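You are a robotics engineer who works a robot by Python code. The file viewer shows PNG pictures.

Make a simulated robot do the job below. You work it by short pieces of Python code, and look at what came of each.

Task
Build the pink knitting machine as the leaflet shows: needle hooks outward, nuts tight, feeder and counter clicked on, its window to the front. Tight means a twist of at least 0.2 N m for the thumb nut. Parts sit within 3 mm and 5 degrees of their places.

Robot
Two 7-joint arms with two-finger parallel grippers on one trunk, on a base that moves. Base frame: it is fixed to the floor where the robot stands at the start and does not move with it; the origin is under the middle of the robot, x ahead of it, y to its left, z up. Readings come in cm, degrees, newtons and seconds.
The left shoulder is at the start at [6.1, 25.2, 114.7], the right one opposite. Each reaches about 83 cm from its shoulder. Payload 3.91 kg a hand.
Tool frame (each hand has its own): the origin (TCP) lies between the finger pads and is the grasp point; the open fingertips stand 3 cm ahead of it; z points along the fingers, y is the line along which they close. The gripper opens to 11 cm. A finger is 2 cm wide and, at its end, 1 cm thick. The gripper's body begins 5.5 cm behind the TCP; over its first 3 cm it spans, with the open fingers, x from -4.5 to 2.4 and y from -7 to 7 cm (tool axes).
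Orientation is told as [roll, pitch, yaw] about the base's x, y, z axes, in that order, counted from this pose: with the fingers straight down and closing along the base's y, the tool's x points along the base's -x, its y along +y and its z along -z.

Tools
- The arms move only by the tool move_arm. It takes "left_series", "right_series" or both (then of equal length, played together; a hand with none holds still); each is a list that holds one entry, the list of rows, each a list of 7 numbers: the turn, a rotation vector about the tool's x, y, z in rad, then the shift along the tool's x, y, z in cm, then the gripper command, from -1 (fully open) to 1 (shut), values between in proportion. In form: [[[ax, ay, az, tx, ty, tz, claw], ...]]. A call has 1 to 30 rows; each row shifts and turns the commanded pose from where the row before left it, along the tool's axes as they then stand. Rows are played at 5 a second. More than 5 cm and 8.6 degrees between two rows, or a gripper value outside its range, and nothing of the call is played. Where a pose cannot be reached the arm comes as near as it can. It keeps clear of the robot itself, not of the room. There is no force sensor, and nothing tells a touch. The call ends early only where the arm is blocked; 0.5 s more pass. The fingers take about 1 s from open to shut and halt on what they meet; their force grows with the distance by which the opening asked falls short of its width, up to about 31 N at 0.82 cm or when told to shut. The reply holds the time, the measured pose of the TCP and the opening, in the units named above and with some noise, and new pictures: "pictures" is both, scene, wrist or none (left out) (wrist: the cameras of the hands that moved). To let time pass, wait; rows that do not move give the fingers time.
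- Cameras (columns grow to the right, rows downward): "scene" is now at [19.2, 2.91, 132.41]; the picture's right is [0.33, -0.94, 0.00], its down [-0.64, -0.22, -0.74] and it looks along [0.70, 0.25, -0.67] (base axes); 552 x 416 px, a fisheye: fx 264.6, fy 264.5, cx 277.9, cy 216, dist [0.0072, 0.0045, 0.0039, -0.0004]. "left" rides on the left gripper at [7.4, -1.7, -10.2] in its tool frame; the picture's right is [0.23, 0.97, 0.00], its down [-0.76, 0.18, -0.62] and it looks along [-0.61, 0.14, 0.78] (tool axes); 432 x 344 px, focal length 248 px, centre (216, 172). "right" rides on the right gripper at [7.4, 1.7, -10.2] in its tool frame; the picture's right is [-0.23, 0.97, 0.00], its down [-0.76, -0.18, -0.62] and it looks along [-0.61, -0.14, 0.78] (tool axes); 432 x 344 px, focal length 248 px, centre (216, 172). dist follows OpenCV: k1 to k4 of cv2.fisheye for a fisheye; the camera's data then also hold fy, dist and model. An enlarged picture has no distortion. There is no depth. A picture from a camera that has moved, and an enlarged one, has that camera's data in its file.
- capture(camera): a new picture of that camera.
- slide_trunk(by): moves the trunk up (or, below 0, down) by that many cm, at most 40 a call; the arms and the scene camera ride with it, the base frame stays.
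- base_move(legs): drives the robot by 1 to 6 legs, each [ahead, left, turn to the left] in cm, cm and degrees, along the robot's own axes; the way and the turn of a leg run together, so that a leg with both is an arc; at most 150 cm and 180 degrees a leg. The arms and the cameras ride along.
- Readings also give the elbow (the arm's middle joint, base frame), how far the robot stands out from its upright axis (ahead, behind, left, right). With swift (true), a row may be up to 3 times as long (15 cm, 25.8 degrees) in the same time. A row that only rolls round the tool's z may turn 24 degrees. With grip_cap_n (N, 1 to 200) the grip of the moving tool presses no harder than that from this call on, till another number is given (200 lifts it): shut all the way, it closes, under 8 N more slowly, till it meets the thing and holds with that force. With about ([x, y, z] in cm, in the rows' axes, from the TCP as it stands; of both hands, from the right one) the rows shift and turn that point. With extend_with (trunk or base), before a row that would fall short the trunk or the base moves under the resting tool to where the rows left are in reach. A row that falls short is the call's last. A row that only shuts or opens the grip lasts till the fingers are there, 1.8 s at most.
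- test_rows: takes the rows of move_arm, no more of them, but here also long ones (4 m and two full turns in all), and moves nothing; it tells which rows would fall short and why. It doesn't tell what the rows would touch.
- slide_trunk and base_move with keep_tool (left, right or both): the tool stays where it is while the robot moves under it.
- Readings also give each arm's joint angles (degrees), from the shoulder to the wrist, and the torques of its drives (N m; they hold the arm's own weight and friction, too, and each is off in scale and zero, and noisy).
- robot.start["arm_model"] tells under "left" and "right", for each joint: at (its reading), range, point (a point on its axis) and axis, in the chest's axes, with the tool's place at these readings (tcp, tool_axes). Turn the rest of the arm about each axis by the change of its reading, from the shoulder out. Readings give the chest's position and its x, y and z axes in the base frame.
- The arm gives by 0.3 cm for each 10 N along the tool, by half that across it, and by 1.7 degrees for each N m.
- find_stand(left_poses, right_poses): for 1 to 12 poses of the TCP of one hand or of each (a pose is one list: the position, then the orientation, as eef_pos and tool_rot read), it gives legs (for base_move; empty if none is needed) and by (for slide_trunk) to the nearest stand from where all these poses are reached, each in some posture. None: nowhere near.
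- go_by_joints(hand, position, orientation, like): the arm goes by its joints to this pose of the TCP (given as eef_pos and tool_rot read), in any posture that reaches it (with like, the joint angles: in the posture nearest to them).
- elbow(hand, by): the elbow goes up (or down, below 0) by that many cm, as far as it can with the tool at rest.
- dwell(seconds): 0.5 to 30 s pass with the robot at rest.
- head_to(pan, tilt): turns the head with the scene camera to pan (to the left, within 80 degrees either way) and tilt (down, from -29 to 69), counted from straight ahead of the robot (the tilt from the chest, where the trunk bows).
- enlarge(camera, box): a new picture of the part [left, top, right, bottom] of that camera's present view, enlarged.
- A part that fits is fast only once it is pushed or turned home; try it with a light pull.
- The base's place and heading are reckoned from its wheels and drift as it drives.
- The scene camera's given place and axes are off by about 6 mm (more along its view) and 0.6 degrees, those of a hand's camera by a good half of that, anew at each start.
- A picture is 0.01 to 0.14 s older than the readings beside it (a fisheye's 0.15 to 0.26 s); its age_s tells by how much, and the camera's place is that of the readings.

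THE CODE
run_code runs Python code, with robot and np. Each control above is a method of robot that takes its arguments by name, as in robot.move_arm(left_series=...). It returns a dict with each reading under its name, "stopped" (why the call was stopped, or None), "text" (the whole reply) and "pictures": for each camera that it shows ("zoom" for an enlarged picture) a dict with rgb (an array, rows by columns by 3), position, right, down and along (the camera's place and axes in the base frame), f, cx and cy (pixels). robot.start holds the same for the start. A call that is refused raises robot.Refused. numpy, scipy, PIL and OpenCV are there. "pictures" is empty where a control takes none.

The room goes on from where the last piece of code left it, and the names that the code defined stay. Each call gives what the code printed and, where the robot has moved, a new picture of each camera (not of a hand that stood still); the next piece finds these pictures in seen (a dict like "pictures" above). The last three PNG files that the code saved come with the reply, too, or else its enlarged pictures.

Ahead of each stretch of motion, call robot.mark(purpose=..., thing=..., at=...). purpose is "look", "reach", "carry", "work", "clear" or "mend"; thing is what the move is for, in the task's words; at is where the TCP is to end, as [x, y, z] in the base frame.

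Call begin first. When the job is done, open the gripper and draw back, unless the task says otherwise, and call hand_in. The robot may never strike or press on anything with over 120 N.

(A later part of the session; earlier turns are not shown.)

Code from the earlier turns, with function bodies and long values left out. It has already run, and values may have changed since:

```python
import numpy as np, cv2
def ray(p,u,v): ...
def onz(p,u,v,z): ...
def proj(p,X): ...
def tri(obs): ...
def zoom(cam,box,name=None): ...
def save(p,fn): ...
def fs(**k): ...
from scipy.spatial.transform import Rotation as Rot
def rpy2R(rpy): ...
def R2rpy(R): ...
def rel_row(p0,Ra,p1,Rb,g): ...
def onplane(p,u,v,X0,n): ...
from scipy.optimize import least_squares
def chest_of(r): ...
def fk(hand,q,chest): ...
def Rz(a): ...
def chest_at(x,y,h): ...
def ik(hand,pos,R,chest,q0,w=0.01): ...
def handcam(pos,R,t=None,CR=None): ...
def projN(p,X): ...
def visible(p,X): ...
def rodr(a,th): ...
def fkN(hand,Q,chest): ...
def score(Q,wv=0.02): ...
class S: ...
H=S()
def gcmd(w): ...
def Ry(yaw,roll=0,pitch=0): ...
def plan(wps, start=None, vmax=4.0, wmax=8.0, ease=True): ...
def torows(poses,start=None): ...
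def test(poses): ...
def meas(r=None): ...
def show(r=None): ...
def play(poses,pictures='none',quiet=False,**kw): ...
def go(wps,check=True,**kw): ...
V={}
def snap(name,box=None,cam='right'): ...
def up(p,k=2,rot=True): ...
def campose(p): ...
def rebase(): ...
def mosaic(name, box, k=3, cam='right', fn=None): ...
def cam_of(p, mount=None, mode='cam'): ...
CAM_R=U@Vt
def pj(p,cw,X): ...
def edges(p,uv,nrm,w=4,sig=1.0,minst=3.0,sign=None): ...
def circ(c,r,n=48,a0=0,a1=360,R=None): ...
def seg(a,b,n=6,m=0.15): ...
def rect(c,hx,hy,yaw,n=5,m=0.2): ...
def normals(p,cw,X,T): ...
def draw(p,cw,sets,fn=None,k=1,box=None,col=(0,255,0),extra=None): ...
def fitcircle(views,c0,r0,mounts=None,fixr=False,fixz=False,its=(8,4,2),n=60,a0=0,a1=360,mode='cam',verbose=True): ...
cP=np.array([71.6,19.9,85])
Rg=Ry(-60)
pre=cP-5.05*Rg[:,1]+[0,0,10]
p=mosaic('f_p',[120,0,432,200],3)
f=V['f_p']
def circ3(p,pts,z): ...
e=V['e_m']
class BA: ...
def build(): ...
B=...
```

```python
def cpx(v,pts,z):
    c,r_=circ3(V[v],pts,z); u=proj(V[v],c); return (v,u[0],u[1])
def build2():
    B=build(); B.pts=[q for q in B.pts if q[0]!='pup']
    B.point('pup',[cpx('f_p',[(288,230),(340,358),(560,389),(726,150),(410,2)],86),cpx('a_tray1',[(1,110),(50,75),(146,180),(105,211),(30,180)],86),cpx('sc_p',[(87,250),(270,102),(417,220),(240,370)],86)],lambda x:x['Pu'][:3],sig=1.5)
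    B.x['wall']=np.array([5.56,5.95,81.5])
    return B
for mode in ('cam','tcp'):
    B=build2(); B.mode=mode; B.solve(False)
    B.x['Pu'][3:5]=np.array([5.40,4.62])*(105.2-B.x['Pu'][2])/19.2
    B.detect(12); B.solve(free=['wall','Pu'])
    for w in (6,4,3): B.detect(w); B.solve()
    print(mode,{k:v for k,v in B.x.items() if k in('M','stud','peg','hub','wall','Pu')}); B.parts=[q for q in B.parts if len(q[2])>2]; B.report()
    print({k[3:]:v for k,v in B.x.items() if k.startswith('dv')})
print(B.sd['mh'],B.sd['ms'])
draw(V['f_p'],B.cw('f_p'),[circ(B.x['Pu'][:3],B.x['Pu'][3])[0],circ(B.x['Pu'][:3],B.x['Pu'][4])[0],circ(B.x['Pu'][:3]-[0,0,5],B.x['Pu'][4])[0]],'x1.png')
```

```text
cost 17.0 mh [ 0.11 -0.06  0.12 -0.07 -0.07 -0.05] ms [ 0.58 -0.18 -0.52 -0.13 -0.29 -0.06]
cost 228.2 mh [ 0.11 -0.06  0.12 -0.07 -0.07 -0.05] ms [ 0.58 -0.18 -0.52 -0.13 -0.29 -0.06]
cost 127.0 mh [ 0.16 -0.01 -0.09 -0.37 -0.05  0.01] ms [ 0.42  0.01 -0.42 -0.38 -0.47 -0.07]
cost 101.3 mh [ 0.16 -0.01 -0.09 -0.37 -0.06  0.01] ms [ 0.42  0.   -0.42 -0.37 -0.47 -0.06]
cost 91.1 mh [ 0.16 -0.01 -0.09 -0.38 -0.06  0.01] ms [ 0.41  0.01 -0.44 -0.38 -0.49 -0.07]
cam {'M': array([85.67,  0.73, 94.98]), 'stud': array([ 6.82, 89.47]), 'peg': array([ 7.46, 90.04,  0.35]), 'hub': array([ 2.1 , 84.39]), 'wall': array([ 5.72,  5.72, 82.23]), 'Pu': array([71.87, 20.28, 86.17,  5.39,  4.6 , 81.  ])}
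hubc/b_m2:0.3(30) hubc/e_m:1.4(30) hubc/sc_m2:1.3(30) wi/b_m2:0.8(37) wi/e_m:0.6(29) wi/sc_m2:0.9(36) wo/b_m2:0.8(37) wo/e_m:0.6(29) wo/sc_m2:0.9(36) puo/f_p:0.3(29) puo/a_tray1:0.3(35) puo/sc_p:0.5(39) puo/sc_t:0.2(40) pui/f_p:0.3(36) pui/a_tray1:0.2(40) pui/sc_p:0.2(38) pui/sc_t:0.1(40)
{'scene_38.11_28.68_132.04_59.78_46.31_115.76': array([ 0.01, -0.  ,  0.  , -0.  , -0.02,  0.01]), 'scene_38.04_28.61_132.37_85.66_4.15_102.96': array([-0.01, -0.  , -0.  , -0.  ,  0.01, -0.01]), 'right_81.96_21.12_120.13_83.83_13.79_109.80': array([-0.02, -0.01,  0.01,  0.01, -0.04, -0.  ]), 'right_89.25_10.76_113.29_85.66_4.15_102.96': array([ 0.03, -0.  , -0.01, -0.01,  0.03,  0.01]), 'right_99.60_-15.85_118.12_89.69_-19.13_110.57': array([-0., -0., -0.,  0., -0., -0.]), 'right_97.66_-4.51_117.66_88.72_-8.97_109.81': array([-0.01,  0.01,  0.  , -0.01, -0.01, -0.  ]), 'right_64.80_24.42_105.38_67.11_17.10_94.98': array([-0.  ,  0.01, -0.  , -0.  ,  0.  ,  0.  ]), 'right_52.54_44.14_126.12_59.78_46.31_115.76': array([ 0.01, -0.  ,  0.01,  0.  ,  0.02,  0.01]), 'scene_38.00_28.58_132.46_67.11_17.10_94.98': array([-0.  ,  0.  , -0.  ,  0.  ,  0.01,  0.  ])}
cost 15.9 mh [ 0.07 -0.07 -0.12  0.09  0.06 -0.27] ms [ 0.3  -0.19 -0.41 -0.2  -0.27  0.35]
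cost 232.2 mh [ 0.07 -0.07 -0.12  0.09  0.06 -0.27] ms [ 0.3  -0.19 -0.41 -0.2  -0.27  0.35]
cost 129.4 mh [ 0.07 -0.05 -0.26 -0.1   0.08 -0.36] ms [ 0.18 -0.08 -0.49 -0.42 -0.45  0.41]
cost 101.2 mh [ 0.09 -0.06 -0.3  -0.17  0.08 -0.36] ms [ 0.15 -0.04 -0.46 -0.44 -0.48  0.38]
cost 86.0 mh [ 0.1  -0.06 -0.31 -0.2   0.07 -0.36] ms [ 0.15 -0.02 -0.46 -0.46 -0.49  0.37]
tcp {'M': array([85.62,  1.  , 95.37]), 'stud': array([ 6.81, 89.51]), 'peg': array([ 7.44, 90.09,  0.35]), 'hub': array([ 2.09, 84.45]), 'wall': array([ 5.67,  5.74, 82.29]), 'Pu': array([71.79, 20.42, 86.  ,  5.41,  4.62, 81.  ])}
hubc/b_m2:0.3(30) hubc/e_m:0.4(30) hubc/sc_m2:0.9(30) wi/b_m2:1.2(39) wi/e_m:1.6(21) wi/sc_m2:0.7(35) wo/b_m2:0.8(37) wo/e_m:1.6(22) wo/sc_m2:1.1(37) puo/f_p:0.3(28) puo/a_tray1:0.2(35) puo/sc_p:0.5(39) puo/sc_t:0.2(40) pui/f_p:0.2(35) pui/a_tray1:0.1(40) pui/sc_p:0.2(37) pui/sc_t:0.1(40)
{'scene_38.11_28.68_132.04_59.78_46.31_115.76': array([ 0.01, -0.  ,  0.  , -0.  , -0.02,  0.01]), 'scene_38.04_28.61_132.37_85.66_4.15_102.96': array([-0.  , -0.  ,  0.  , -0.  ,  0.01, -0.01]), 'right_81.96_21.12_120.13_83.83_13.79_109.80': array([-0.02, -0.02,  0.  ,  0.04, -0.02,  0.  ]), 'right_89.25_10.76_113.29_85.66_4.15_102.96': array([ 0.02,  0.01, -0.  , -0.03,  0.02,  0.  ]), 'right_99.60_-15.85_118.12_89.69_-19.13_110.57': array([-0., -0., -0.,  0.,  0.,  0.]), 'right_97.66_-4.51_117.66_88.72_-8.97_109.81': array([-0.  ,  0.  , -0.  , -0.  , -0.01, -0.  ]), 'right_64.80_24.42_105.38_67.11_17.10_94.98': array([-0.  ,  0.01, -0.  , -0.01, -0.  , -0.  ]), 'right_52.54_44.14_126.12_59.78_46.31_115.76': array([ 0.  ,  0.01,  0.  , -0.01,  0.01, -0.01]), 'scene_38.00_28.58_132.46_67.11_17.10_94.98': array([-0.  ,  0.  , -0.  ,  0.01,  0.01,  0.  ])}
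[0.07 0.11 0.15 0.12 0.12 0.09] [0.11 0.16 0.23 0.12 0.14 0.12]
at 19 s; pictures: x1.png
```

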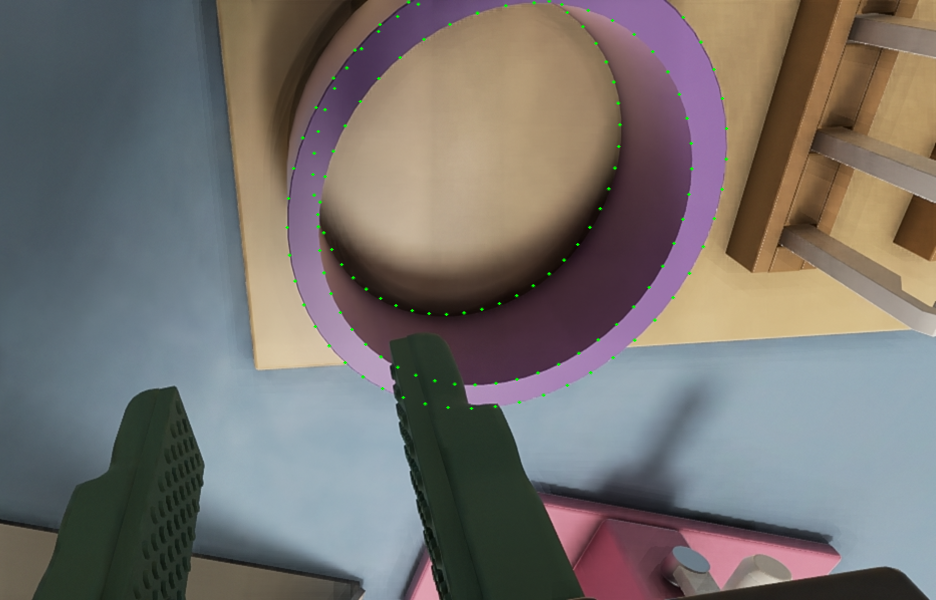

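```python
Bs={}
for mode in ('cam','tcp'):
    B=build2(); B.mode=mode; B.solve(False,verbose=False)
    B.x['Pu'][3:5]=np.array([5.40,4.6]); B.x['wall']=np.array([5.47,5.85,B.x['hub'][1]-2.1])
    B.prims=[q for q in B.prims if q[0] not in('wi','wo')]
    for w in (8,4): B.detect(w); B.solve(verbose=False)
    B.x['wall']=np.array([5.47,5.85,B.x['hub'][1]-2.1])
    B.prim('wi',lambda x:circ(B.Mp(x,0,0,x['wall'][2]),x['wall'][0],40,115,435),['b_m2','e_m','sc_m2'])
    B.prim('wo',lambda x:circ(B.Mp(x,0,0,x['wall'][2]),x['wall'][1],40,115,435),['b_m2','e_m','sc_m2'])
    for w in (4,3,3): B.detect(w); B.solve()
    print(mode,{k:v for k,v in B.x.items() if k in('M','stud','peg','hub','wall','Pu')}); B.parts=[q for q in B.parts if len(q[2])>2]; B.report(); Bs[mode]=B
x=B.x
draw(V['e_m'],B.cw('e_m'),[circ(B.Mp(x,0,0,x['wall'][2]),x['wall'][0])[0],circ(B.Mp(x,0,0,x['wall'][2]),x['wall'][1])[0],circ(B.Mp(x,0,0,x['hub'][1]),x['hub'][0])[0]],'x1.png',k=2,box=[280,80,820,660])
```

```text
cost 84.2 mh [-0.01  0.03  0.13  0.09  0.07 -0.03] ms [ 0.48 -0.2  -0.75 -0.33 -0.4   0.12]
cost 44.4 mh [-0.01  0.03  0.11  0.08  0.09 -0.04] ms [ 0.46 -0.15 -0.78 -0.38 -0.45  0.11]
cost 44.4 mh [-0.01  0.03  0.11  0.08  0.09 -0.04] ms [ 0.46 -0.15 -0.78 -0.39 -0.45  0.1 ]
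cam {'M': array([85.57,  0.82, 95.17]), 'stud': array([ 6.8 , 89.26]), 'peg': array([ 7.44, 89.81,  0.35]), 'hub': array([ 2.1 , 84.13]), 'wall': array([ 5.45,  5.83, 82.32]), 'Pu': array([71.71, 20.27, 86.09,  5.36,  4.57, 81.  ])}
hubc/b_m2:0.1(30) hubc/e_m:0.1(30) hubc/sc_m2:0.4(30) puo/f_p:0.3(28) puo/a_tray1:0.1(35) puo/sc_p:0.5(39) puo/sc_t:0.2(40) pui/f_p:0.2(36) pui/a_tray1:0.1(40) pui/sc_p:0.1(37) pui/sc_t:0.1(40) wi/b_m2:0.1(40) wi/e_m:0.1(40) wi/sc_m2:0.1(38) wo/b_m2:0.3(40) wo/e_m:0.3(40) wo/sc_m2:0.2(34)
cost 86.4 mh [-0.02 -0.01 -0.2   0.12  0.18 -0.39] ms [ 0.18 -0.15 -0.64 -0.43 -0.46  0.5 ]
cost 47.1 mh [-0.03 -0.02 -0.2   0.14  0.21 -0.4 ] ms [ 0.21 -0.14 -0.65 -0.44 -0.43  0.5 ]
cost 46.1 mh [-0.03 -0.02 -0.2   0.14  0.21 -0.4 ] ms [ 0.21 -0.13 -0.65 -0.44 -0.43  0.5 ]
tcp {'M': array([85.56,  1.07, 95.51]), 'stud': array([ 6.8 , 89.37]), 'peg': array([ 7.42, 89.94,  0.35]), 'hub': array([ 2.1 , 84.24]), 'wall': array([ 5.45,  5.84, 82.42]), 'Pu': array([71.66, 20.43, 85.99,  5.39,  4.6 , 81.  ])}
hubc/b_m2:0.1(30) hubc/e_m:0.1(30) hubc/sc_m2:0.5(30) puo/f_p:0.3(28) puo/a_tray1:0.1(35) puo/sc_p:0.5(39) puo/sc_t:0.2(40) pui/f_p:0.2(35) pui/a_tray1:0.1(40) pui/sc_p:0.2(37) pui/sc_t:0.0(40) wi/b_m2:0.1(40) wi/e_m:0.2(40) wi/sc_m2:0.1(39) wo/b_m2:0.3(40) wo/e_m:0.3(40) wo/sc_m2:0.3(33)
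at 19 s; pictures: x1.png
```

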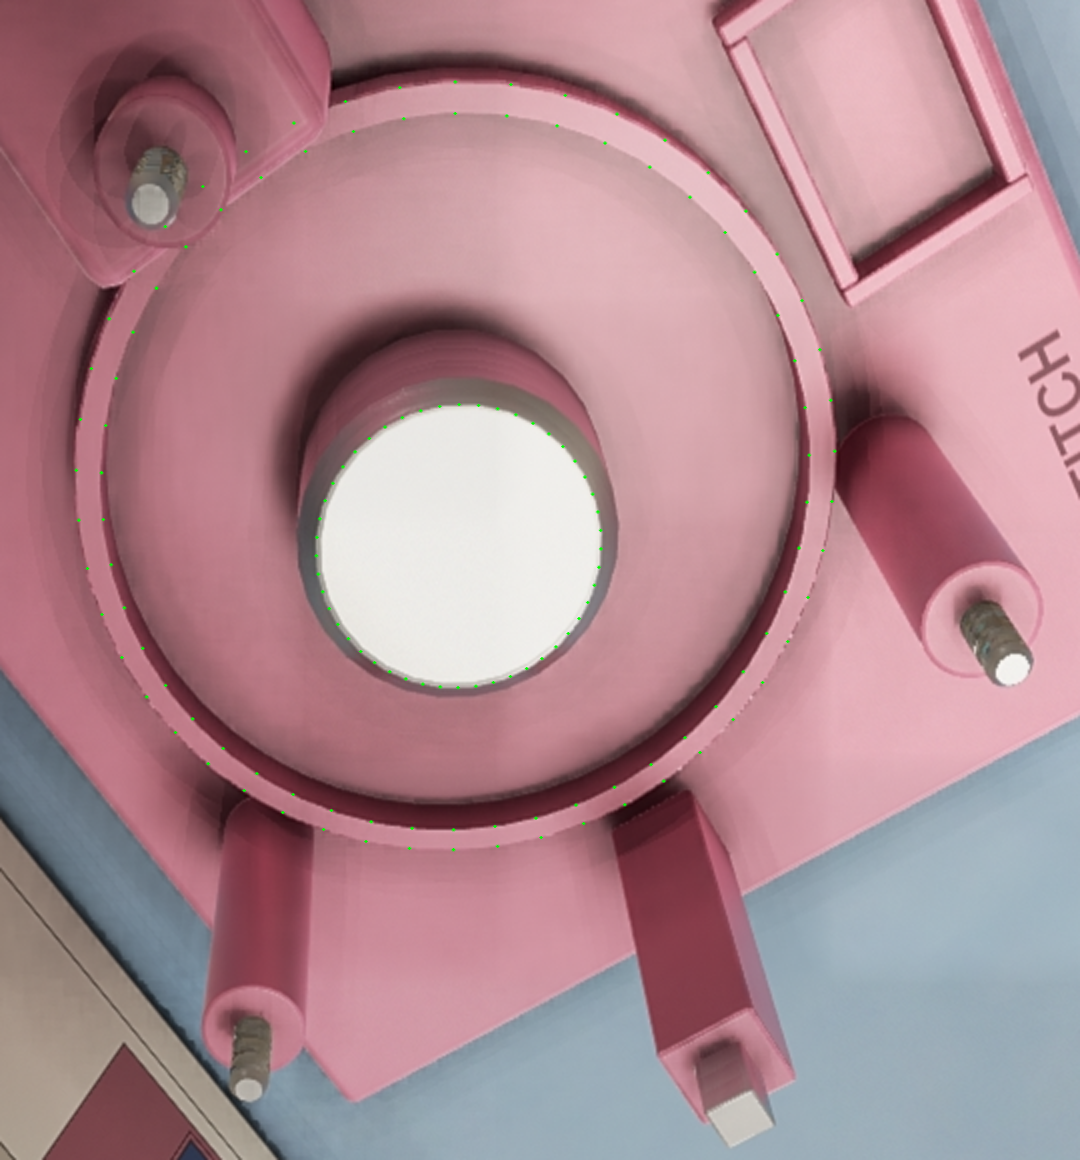

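```python
rebase()
cP=np.array([71.68,20.35,86.3]); gp=cP-4.95*Rg[:,1]
robot.mark(purpose='reach',thing='purple ring',at=[float(v) for v in gp])
r=go([dict(p=gp+[0,0,4],R=Rg,g=gcmd(3.2),v=3),dict(p=gp,g=gcmd(2.6),v=2)])
r=play([(H.pos,H.R,1.0)])
snap('g_full'); p=mosaic('g_p',[130,0,432,200],3)
```

```text
t 20.7 pos [67.47 17.67 86.38] rot [-0.5, -0.1, -60.3] grip 2.56 | err [ 0.08 -0.2   0.08] [-0.34  0.38 -0.3 ]
   q [125.1, 66.7, -121.0, 129.8, 78.7, -71.0, 151.7] elbow [65.29, -11.04, 116.11] tq [11.98, -0.93, 6.86, 0.44, -0.02, -0.06, -0.04] 
t 21.3 pos [67.46 17.69 86.4 ] rot [-0.3, -0.1, -60.1] grip 0.68 | err [ 0.07 -0.18  0.1 ] [-0.24  0.21 -0.1 ]
   q [125.1, 66.8, -121.0, 129.8, 78.6, -70.9, 151.8] elbow [65.29, -11.04, 116.11] tq [10.97, -0.67, 6.86, 1.12, -0.11, -0.02, 0.0]
at 21 s; pictures: scene, right, g_p.png
```

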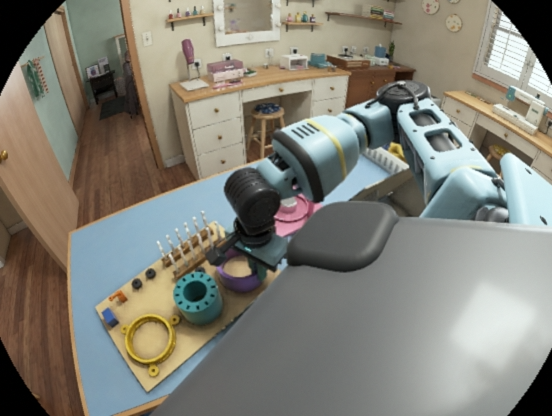

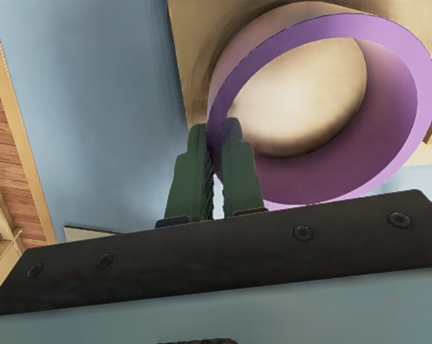

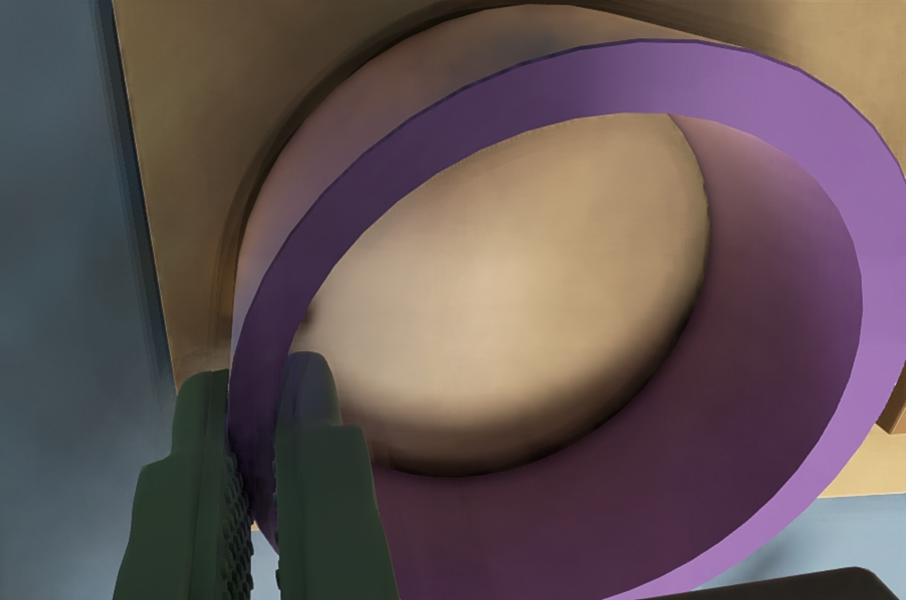

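```python
rebase()
Mc=np.array([85.57,0.93,0]); Rp=Ry(-85); hp=Mc-4.95*Rp[:,1]+[0,0,95.8]
robot.mark(purpose='carry',thing='purple ring',at=[float(hp[0]),float(hp[1]),86.8])
p0=H.pos.copy()
r=go([dict(p=p0+[0,0,7],v=2.5),dict(p=p0+[1.5,-2,10],R=Ry(-63)),dict(p=hp+[0,0,0.5],R=Rp),dict(p=hp,v=1)])
p=mosaic('h_p',[130,0,432,200],3); snap('sc_h',[244,152,334,242],'scene'); save(up(V['sc_h'],2,False),'x1.png')
```

```text
t 23.9 pos [80.81  0.94 95.81] rot [0.0, 0.0, -84.9] grip 0.0 | err [0.17 0.44 0.01] [0.  0.  0.1]
   q [131.4, 87.3, -107.0, 105.8, 90.5, -88.7, 131.0] elbow [57.38, -19.1, 115.38] tq [8.73, -3.45, 8.64, -0.61, -0.14, -0.01, 0.01]
at 24 s; pictures: scene, right, h_p.png, x1.png
```

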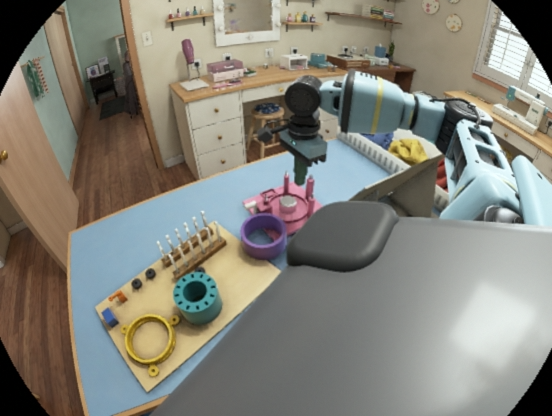

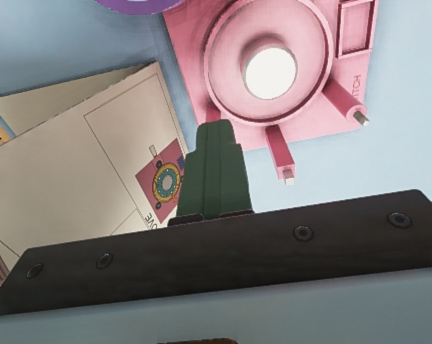

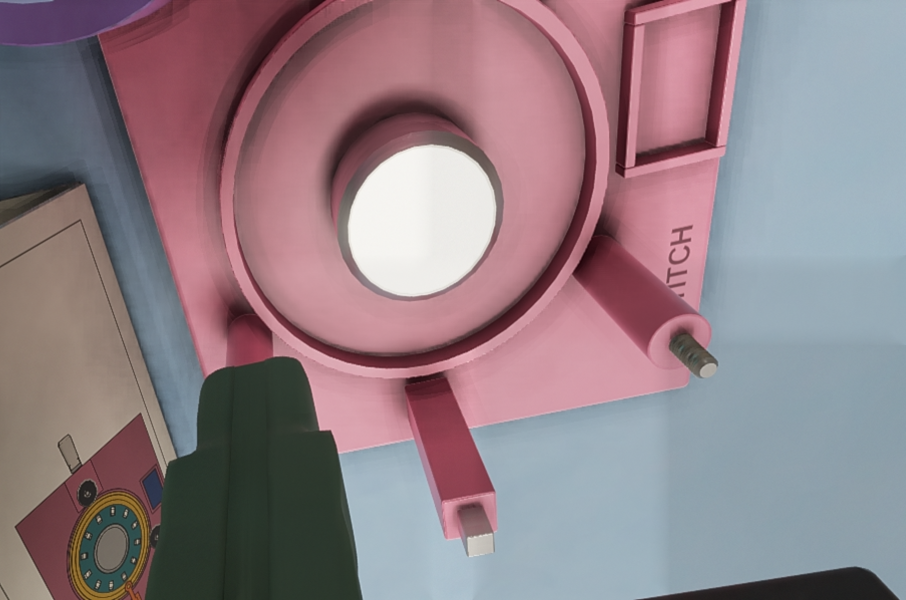

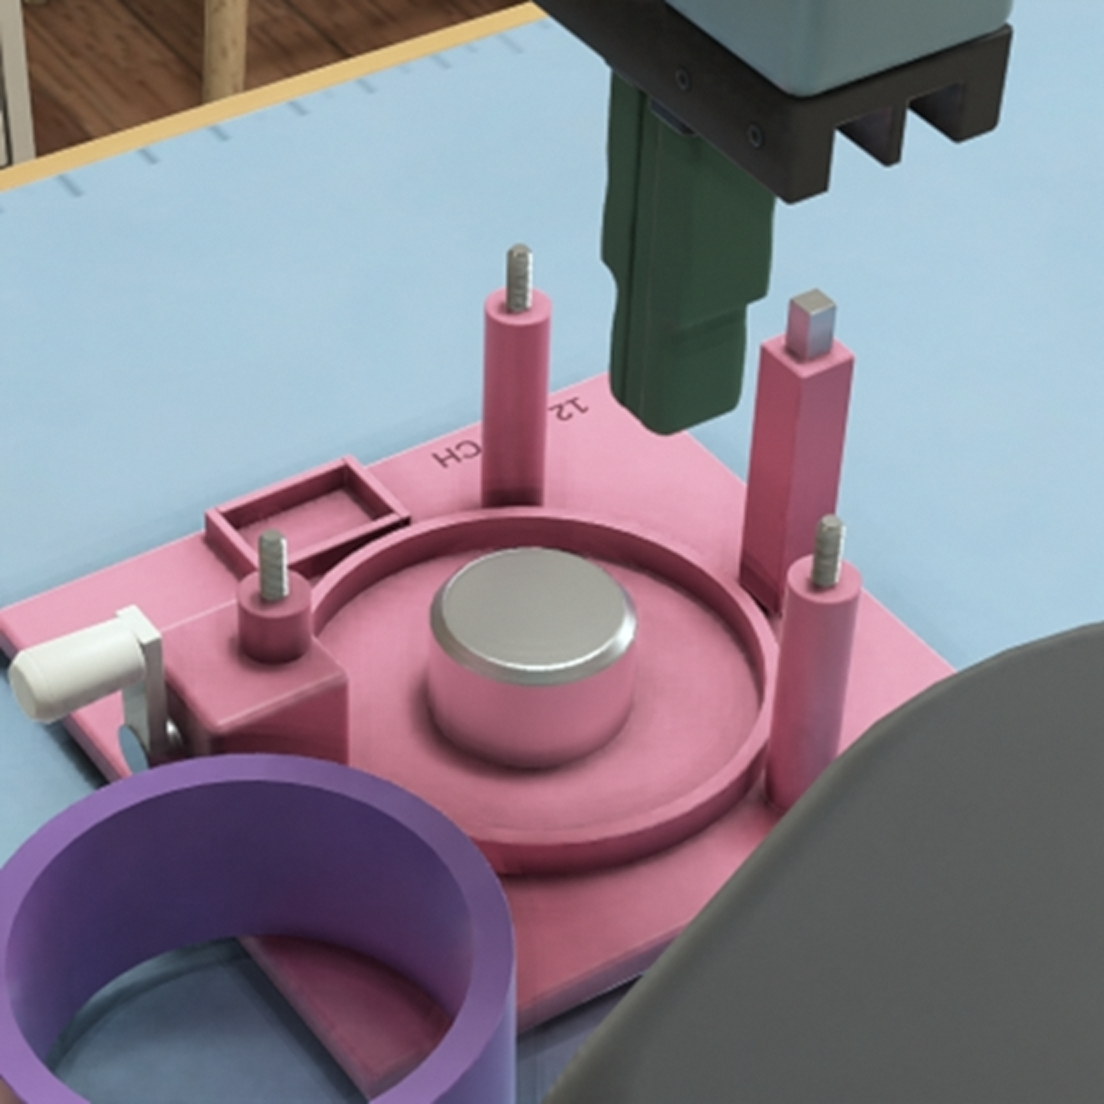

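```python
B=Bs['tcp']
p=snap('sc_h2',[215,180,315,280],'scene'); print(p['age_s'])
cw=cam_of(V['sc_h'],B.x['ms'],'tcp'); pm,Rm=meas()
tip=[pm+Rm@np.array([sx,sy,3]) for sx in(-1,1) for sy in (-1,1)]
draw(V['sc_h'],cw,[np.array(tip),np.array([pm])],'x1.png',k=2)
cw=cam_of(V['g_p'],B.x['mh'],'tcp'); pm,Rm=V['g_p']['tcp']
tip=[pm+Rm@np.array([sx,sy,z]) for sx in(-1,1) for sy in (-0.34,0.34) for z in (0,1,2,3)]
draw(V['g_p'],cw,[np.array(tip),circ(B.x['Pu'][:3],5.39)[0],circ(B.x['Pu'][:3],4.6)[0],circ(B.x['Pu'][:3]-[0,0,5],4.6)[0]],'x2.png',k=1.5)
save(up(p,2,False),'x3.png')
```

```text
0.189
at 24 s; pictures: x1.png, x2.png, x3.png
```

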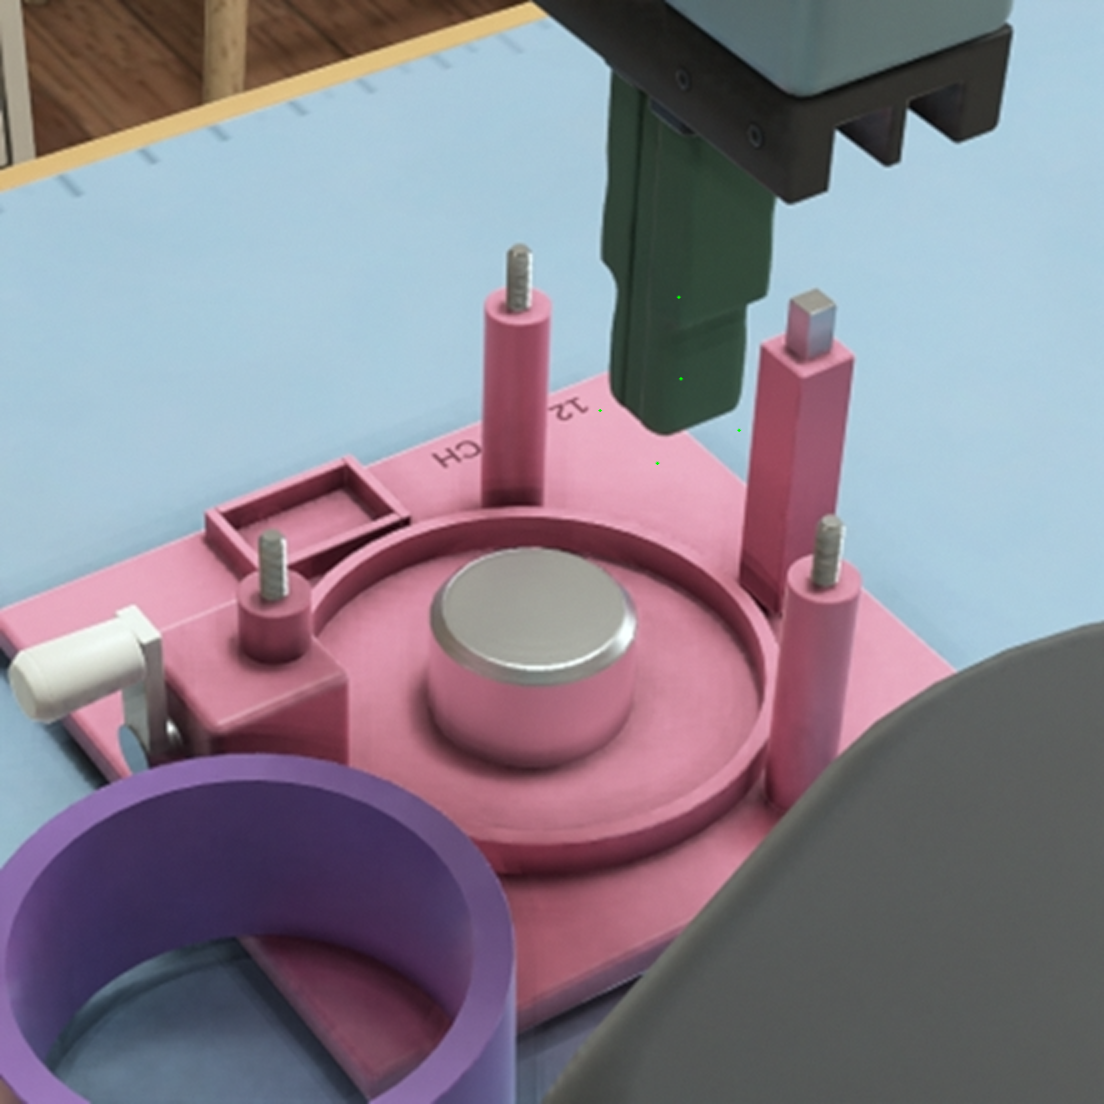

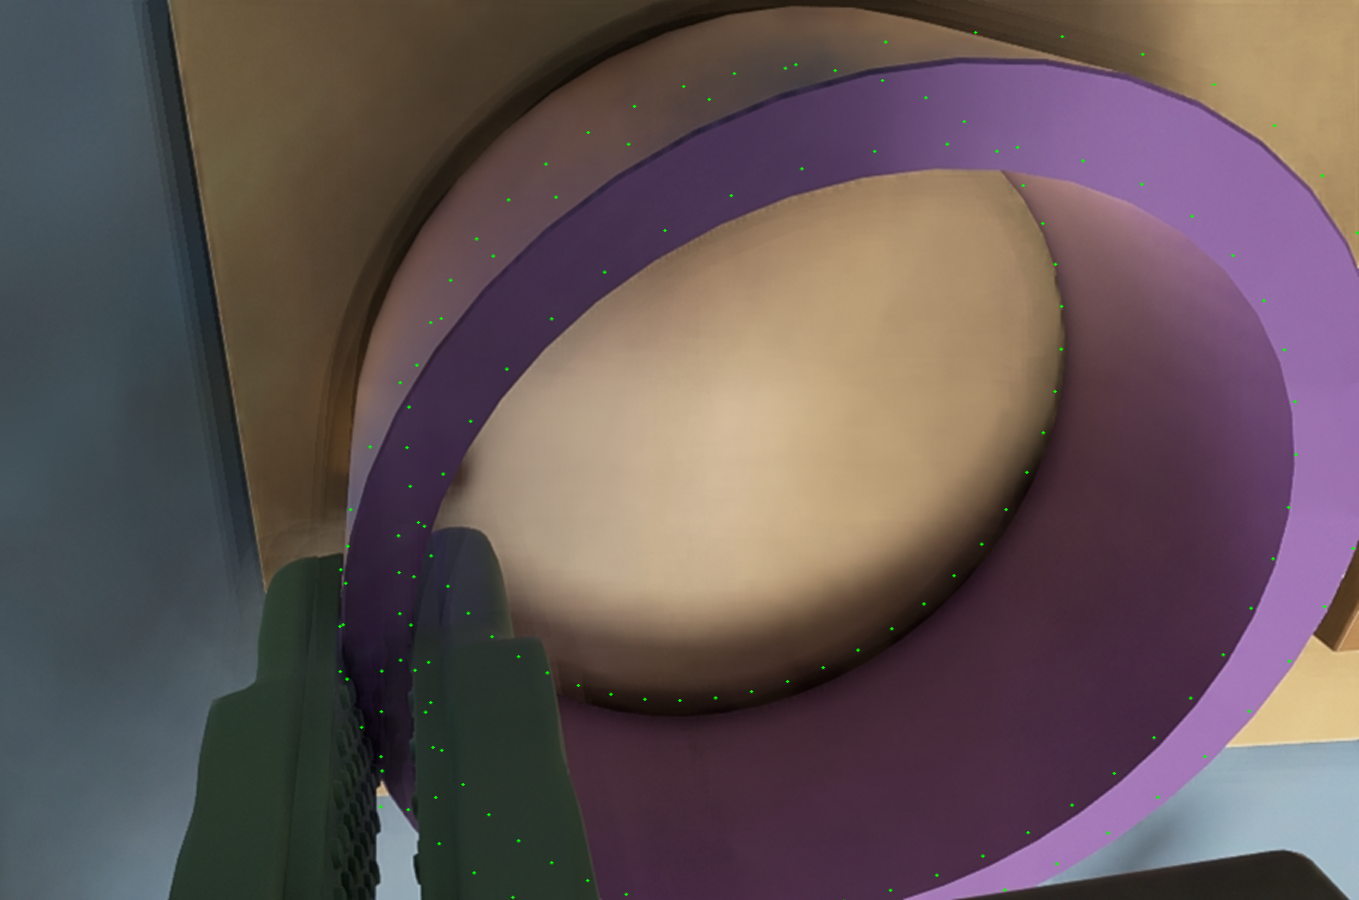

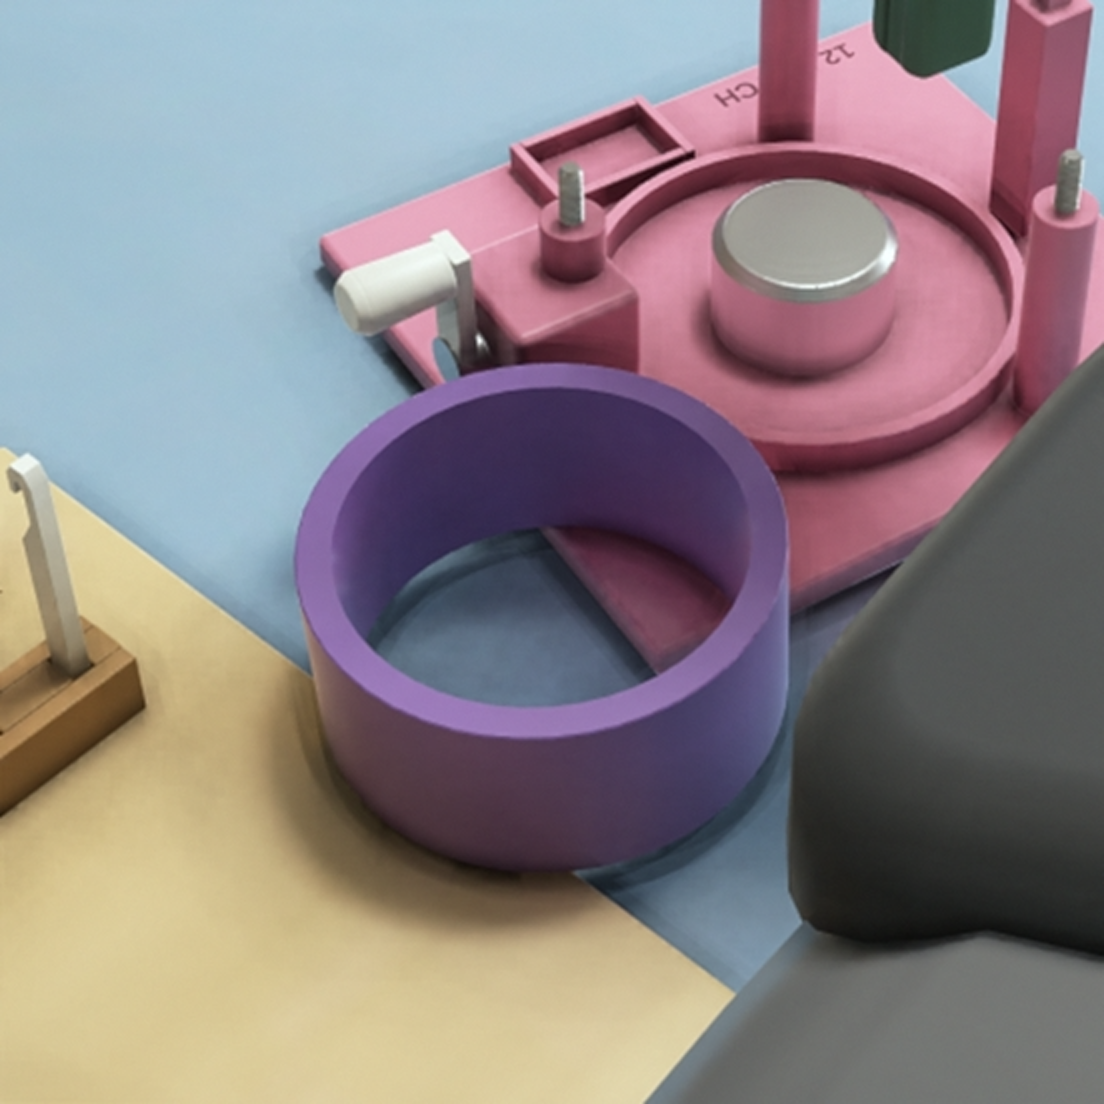

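```python
def tiltR(a,b): return Rot.from_rotvec(np.radians([a,b,0])).as_matrix()
def fitmodel(views,cws,prims,x0,sig,its=(8,5,3),verbose=True):
    # prims: list of (fn(x)->(X,T), set of views or None, sign)
    x=np.array(x0,float); x0=x.copy(); sig=np.array(sig,float)
    for w in its:
        O=[]
        for v,cw in zip(views,cws):
            for pr in prims:
                fn=pr[0]
                if len(pr)>1 and pr[1] is not None and v not in pr[1]: continue
                X,T=fn(x); uv,nr=normals(V[v],cw,X,T); e_,ok=edges(V[v],uv,nr,w,sign=pr[2] if len(pr)>2 else None); O.append((v,cw,fn,e_,nr,ok))
        def rs(y): return [((pj(V[v],cw,fn(y)[0])-e_)*nr).sum(1)[ok] for v,cw,fn,e_,nr,ok in O]
        def f(y):
            r=np.concatenate(rs(y)); sc=max(0.7,w/5)
            return np.r_[np.sign(r)*np.sqrt(np.log1p((r/sc)**2)),(y-x0)/sig]
        s=least_squares(f,x,x_scale=np.minimum(sig,1)); x=s.x
    if verbose: print('fit',x,'|',' '.join('%.1f(%d)'%(np.median(np.abs(r)) if len(r) else -1,len(r)) for r in rs(x)))
    return x
def ringprims(ro=5.39,ri=4.6,h=5.0,extra=()):
    pr=[(lambda x:circ(x[:3],ro,48,R=tiltR(*x[3:5])),),(lambda x:circ(x[:3],ri,48,R=tiltR(*x[3:5])),)]
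    for r_,a0,a1,vs in extra:
        pr.append((lambda x,r_=r_,a0=a0,a1=a1:circ(x[:3]-h*tiltR(*x[3:5])[:,2],r_,16,a0,a1,R=tiltR(*x[3:5])),vs))
    return pr
def CW(v): return cam_of(V[v],B.x['ms'] if V[v]['cam']=='scene' else B.x['mh'],B.mode)
def onzc(v,u,w,z):
    c,Wc=CW(v); p=V[v]; d=Wc@np.array([(u-p['cx'])/p['f'],(w-p['cy'])/p['f'],1]); return c+d*(z-c[2])/d[2]
c0=onzc('sc_h2',271,274,86.2); print(c0)
xr=fitmodel(['sc_h2'],[CW('sc_h2')],ringprims(extra=[(5.39,100,190,None),(4.6,-70,20,None)]),np.r_[c0,0,0],[1,1,.3,4,4],its=(12,8,5,3))
x=B.x
im=draw(V['sc_h2'],CW('sc_h2'),[pr[0](xr)[0] for pr in ringprims(extra=[(5.39,100,190,None),(4.6,-70,20,None)])]+[circ(B.Mp(x,0,0,x['wall'][2]),x['wall'][0])[0],circ(B.Mp(x,0,0,x['hub'][1]),x['hub'][0])[0]],'x1.png',k=2)
im=draw(V['h_p'],CW('h_p'),[circ(B.Mp(x,0,0,x['wall'][2]),x['wall'][0])[0],circ(B.Mp(x,0,0,x['hub'][1]),x['hub'][0])[0]],'x2.png',k=1)
snap('sc_t2',[90,200,275,395],'scene'); save(np.hstack([V['sc_t']['rgb'],V['sc_t2']['rgb']]),'x3.png')
```

```text
[76.94 12.45 86.2 ]
fit [77.45 12.23 85.88 -2.56 -1.94] | 0.4(48) 0.3(48) 0.4(16) 0.5(16)
at 24 s; pictures: x1.png, x2.png, x3.png
```

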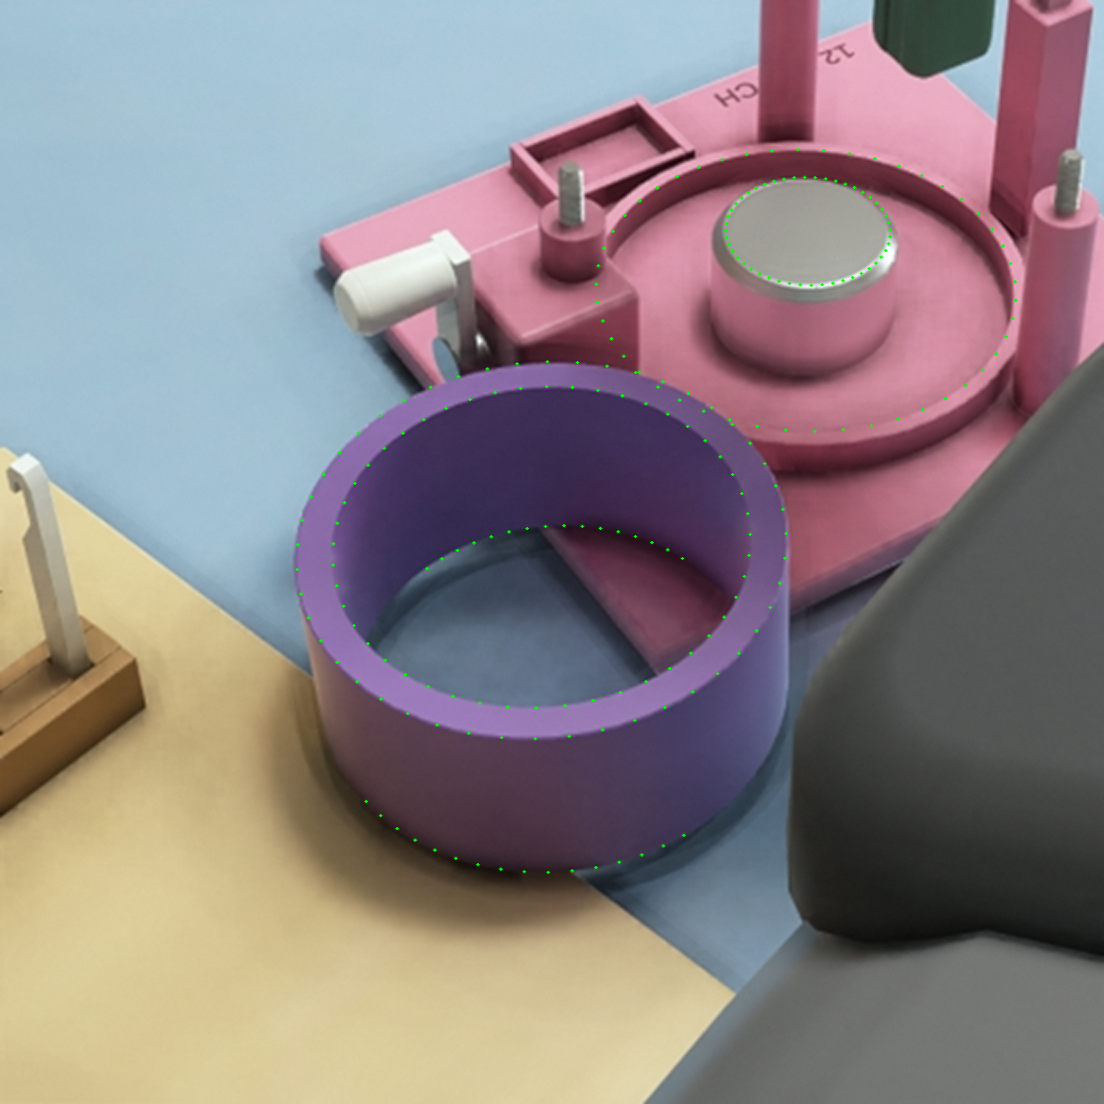

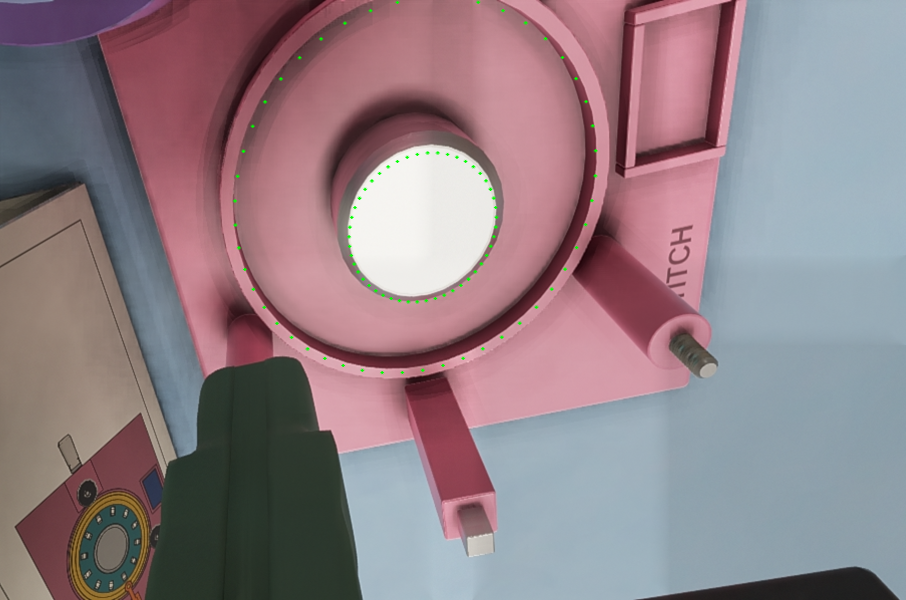

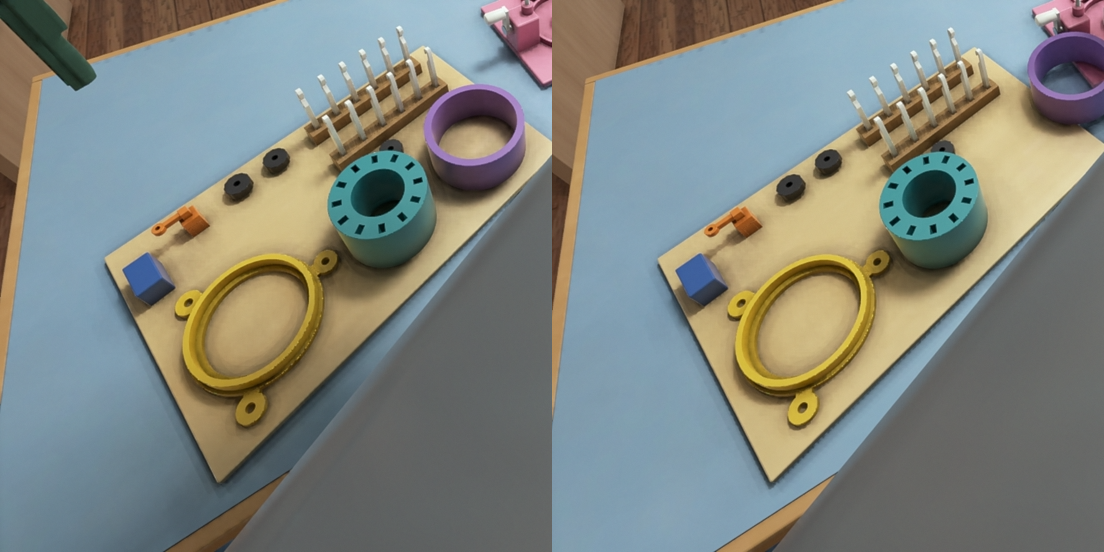

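```python
for mode in ('cam','tcp'):
    B=Bs[mode]
    B.point('studF',[('h_p',708,370),('sc_h',259.5,124.5)],lambda x:B.Mp(x,x['stud'][0],-120,x['stud'][1]))
    B.point('pegp',[('h_p',480,544),('sc_h',406,150.5)],lambda x:B.Mp(x,x['peg'][0],180,x['peg'][1]))
    B.point('hubp',[cpx('h_p',[(348,230),(433,145),(496,208),(412,296)],84.2)],lambda x:B.Mp(x,0,0,x['hub'][1]),sig=1.5)
    B.point('frame',[('h_p',79,219)]); B.point('board',[('h_p',82,184)],sig=3)
    B.point('pock3',[('h_p',623,177)]); B.point('pock1',[('h_p',725,157)]); B.point('cFR',[('h_p',688,387)],sig=3)
    B.solve()
    fn={q[0]:q[1] for q in B.prims}
    for n in ('hubc','wi','wo'): B.prim(n,fn[n],['h_p','sc_h'])
    for w in (4,3): B.detect(w); B.solve()
    print(mode,{k:v for k,v in B.x.items() if k in('M','stud','peg','hub','wall','Pu')}); B.parts=[q for q in B.parts if q[1]=='h_p']; B.report()
    print({k[3:22]:v for k,v in B.x.items() if k.startswith('dv_r')})
for v in ['a_full','b_full','c_m','d_full','e_full','f_full','g_full','h_p']:
    p=V[v]; c,Wc=campose(p); pm,Rm=p['tcp']; print(v,Rm.T@(c-pm),'world',c-pm-Rm@np.array([7.4,1.7,-10.2]),np.degrees(Rot.from_matrix(Wc@CAM_R.T@Rm.T).as_rotvec()))
```

```text
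cost 59.6 mh [ 0.02  0.05  0.25  0.15 -0.03  0.02] ms [ 0.49 -0.22 -0.9  -0.32 -0.45  0.03]
cost 78.4 mh [ 0.05  0.06  0.31  0.19 -0.1   0.04] ms [ 0.5  -0.25 -0.91 -0.32 -0.42  0.02]
cost 72.2 mh [ 0.05  0.06  0.31  0.19 -0.1   0.04] ms [ 0.5  -0.25 -0.93 -0.32 -0.43  0.02]
cam {'M': array([85.49,  0.78, 95.05]), 'stud': array([ 6.78, 89.14]), 'peg': array([ 7.42, 89.67,  0.35]), 'hub': array([ 2.1 , 84.01]), 'wall': array([ 5.44,  5.82, 82.19]), 'Pu': array([71.76, 20.16, 85.89,  5.37,  4.58, 81.  ])}
studF/h_p:0.3(2) pegp/h_p:0.7(2) hubp/h_p:0.1(2) frame/h_p:0.6(2) board/h_p:0.4(2) pock3/h_p:0.3(2) pock1/h_p:1.8(2) cFR/h_p:0.1(2) hubc/h_p:0.1(30) wi/h_p:0.1(38) wo/h_p:0.3(37)
{'right_81.96_21.12_1': array([-0.03, -0.01, -0.  ,  0.02, -0.05, -0.  ]), 'right_89.25_10.76_1': array([ 0.02, -0.02, -0.  ,  0.02,  0.02,  0.01]), 'right_99.60_-15.85_': array([-0.01,  0.01, -0.  , -0.01, -0.  , -0.01]), 'right_97.66_-4.51_1': array([-0.  ,  0.01,  0.  , -0.01, -0.  , -0.01]), 'right_64.80_24.42_1': array([-0.01, -0.01, -0.  ,  0.01, -0.  , -0.  ]), 'right_52.54_44.14_1': array([ 0.  ,  0.  ,  0.  , -0.01,  0.01, -0.  ]), 'right_81.79_8.31_10': array([ 0.03,  0.03,  0.  , -0.02,  0.03,  0.01])}
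cost 63.8 mh [-0.06  0.07 -0.07  0.33  0.14 -0.36] ms [ 0.23 -0.31 -0.78 -0.39 -0.44  0.56]
cost 86.4 mh [-0.03  0.1   0.02  0.37  0.04 -0.33] ms [ 0.27 -0.36 -0.83 -0.38 -0.42  0.56]
cost 78.2 mh [-0.03  0.09  0.02  0.37  0.04 -0.34] ms [ 0.27 -0.36 -0.84 -0.39 -0.42  0.55]
tcp {'M': array([85.46,  1.08, 95.49]), 'stud': array([ 6.76, 89.33]), 'peg': array([ 7.4 , 89.86,  0.35]), 'hub': array([ 2.1, 84.2]), 'wall': array([ 5.43,  5.81, 82.38]), 'Pu': array([71.67, 20.3 , 85.86,  5.38,  4.59, 81.  ])}
studF/h_p:0.6(2) pegp/h_p:0.6(2) hubp/h_p:0.1(2) frame/h_p:0.9(2) board/h_p:0.7(2) pock3/h_p:0.4(2) pock1/h_p:1.7(2) cFR/h_p:0.1(2) hubc/h_p:0.1(30) wi/h_p:0.2(38) wo/h_p:0.3(37)
{'right_81.96_21.12_1': array([-0.01, -0.04, -0.02,  0.07, -0.01,  0.01]), 'right_89.25_10.76_1': array([ 0.01, -0.01, -0.01, -0.  ,  0.02,  0.01]), 'right_99.60_-15.85_': array([-0.  ,  0.01, -0.  , -0.01,  0.  , -0.01]), 'right_97.66_-4.51_1': array([-0.01,  0.  ,  0.  , -0.  , -0.  , -0.  ]), 'right_64.80_24.42_1': array([ 0.  , -0.01, -0.  ,  0.  ,  0.  , -0.  ]), 'right_52.54_44.14_1': array([-0.01,  0.01, -0.  , -0.01, -0.01, -0.01]), 'right_81.79_8.31_10': array([ 0.01,  0.04,  0.03, -0.04,  0.  ,  0.01])}
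a_full [  7.42   1.43 -10.36] world [ 0.11 -0.25  0.16] [-0.06 -0.14 -0.15]
b_full [  7.34   1.83 -10.33] world [0.14 0.01 0.13] [ 0.03  0.19 -0.19]
c_m [  7.35   1.93 -10.4 ] world [ 0.11 -0.18  0.23] [-0.03 -0.09 -0.11]
d_full [  7.44   1.82 -10.14] world [ 0.09 -0.07 -0.08] [-0.01  0.02 -0.05]
e_full [  7.37   1.77 -10.29] world [ 0.06 -0.05  0.09] [-0.04  0.1   0.1 ]
f_full [  7.48   1.75 -10.39] world [-0.    0.1   0.19] [-0.25  0.12 -0.04]
g_full [  7.45   1.79 -10.26] world [0.06 0.09 0.06] [ 0.03  0.05 -0.05]
h_p [  7.25   1.63 -10.27] world [-0.06 -0.15  0.07] [ 0.11  0.07 -0.14]
at 24 s; pictures: none, as the robot has not moved
```

```python
_cam_of=cam_of
def cam_of(p,mount=None,mode='cam'):
    if mode!='avg': return _cam_of(p,mount,mode)
    a=_cam_of(p,mount,'cam')
    if p['cam']!='right': return a
    b=_cam_of(p,mount,'tcp'); U,_,Vt=np.linalg.svd(a[1]+b[1]); return (a[0]+b[0])/2,U@Vt
CAM_t=np.array([7.39,1.74,-10.29])
B=Bs['cam']; B.mode='avg'; B.sv=(0.05,0.07)
for k in B.x:
    if k.startswith('dv'): B.pr[k]=(np.zeros(6),np.array([.05]*3+[.07]*3))
B.solve(); B.detect(3); B.solve(); print({k:v for k,v in B.x.items() if k in('M','stud','peg','hub','wall','Pu')})
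xr=fitmodel(['sc_h2'],[CW('sc_h2')],ringprims(extra=[(5.39,100,190,None),(4.6,-70,20,None)]),xr,[1,1,.3,4,4],its=(8,5,3))
rebase()
Rr=tiltR(*xr[3:5])@Ry(-85)
robot.mark(purpose='mend',thing='purple ring',at=[float(v) for v in xr[:3]])
r=go([dict(p=xr[:3]-7.5*Rr[:,2],R=Rr,g=gcmd(4.6),v=3)])
p=mosaic('i_p',[60,0,360,200],3)
xr2=fitmodel(['i_p','sc_h2'],[CW('i_p'),CW('sc_h2')],ringprims(),xr,[1,1,.3,4,4],its=(14,8,5,3))
draw(p,CW('i_p'),[pr[0](xr2)[0] for pr in ringprims()],'i_p.png')
```

```text
cost 60.6 mh [-0.06  0.08  0.07  0.12  0.06 -0.11] ms [ 0.36 -0.19 -0.77 -0.39 -0.47  0.22]
cost 59.0 mh [-0.06  0.08  0.07  0.12  0.06 -0.11] ms [ 0.37 -0.19 -0.77 -0.39 -0.47  0.22]
{'M': array([85.52,  0.91, 95.23]), 'stud': array([ 6.79, 89.33]), 'peg': array([ 7.41, 89.89,  0.35]), 'hub': array([ 2.1, 84.2]), 'wall': array([ 5.45,  5.83, 82.39]), 'Pu': array([71.71, 20.29, 86.03,  5.37,  4.58, 81.  ])}
fit [77.56 12.03 85.77 -2.52 -1.98] | 0.4(48) 0.3(48) 0.4(16) 0.4(16)
t 25.6 pos [77.23 12.19 93.22] rot [1.7, -2.4, -85.4] grip 4.61 | err [-0.07 -0.17 -0.04] [ 0.27  0.08 -0.36]
   q [124.6, 74.2, -107.0, 115.6, 86.5, -83.4, 154.2] elbow [62.97, -14.25, 116.79] tq [12.37, -1.23, 8.86, -0.55, 0.03, -0.08, -0.08] 
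fit [77.2  12.06 86.2  -2.56 -1.31] | 0.3(43) 0.3(41) 1.3(46) 1.5(46)
at 26 s; pictures: scene, right, i_p.png
```

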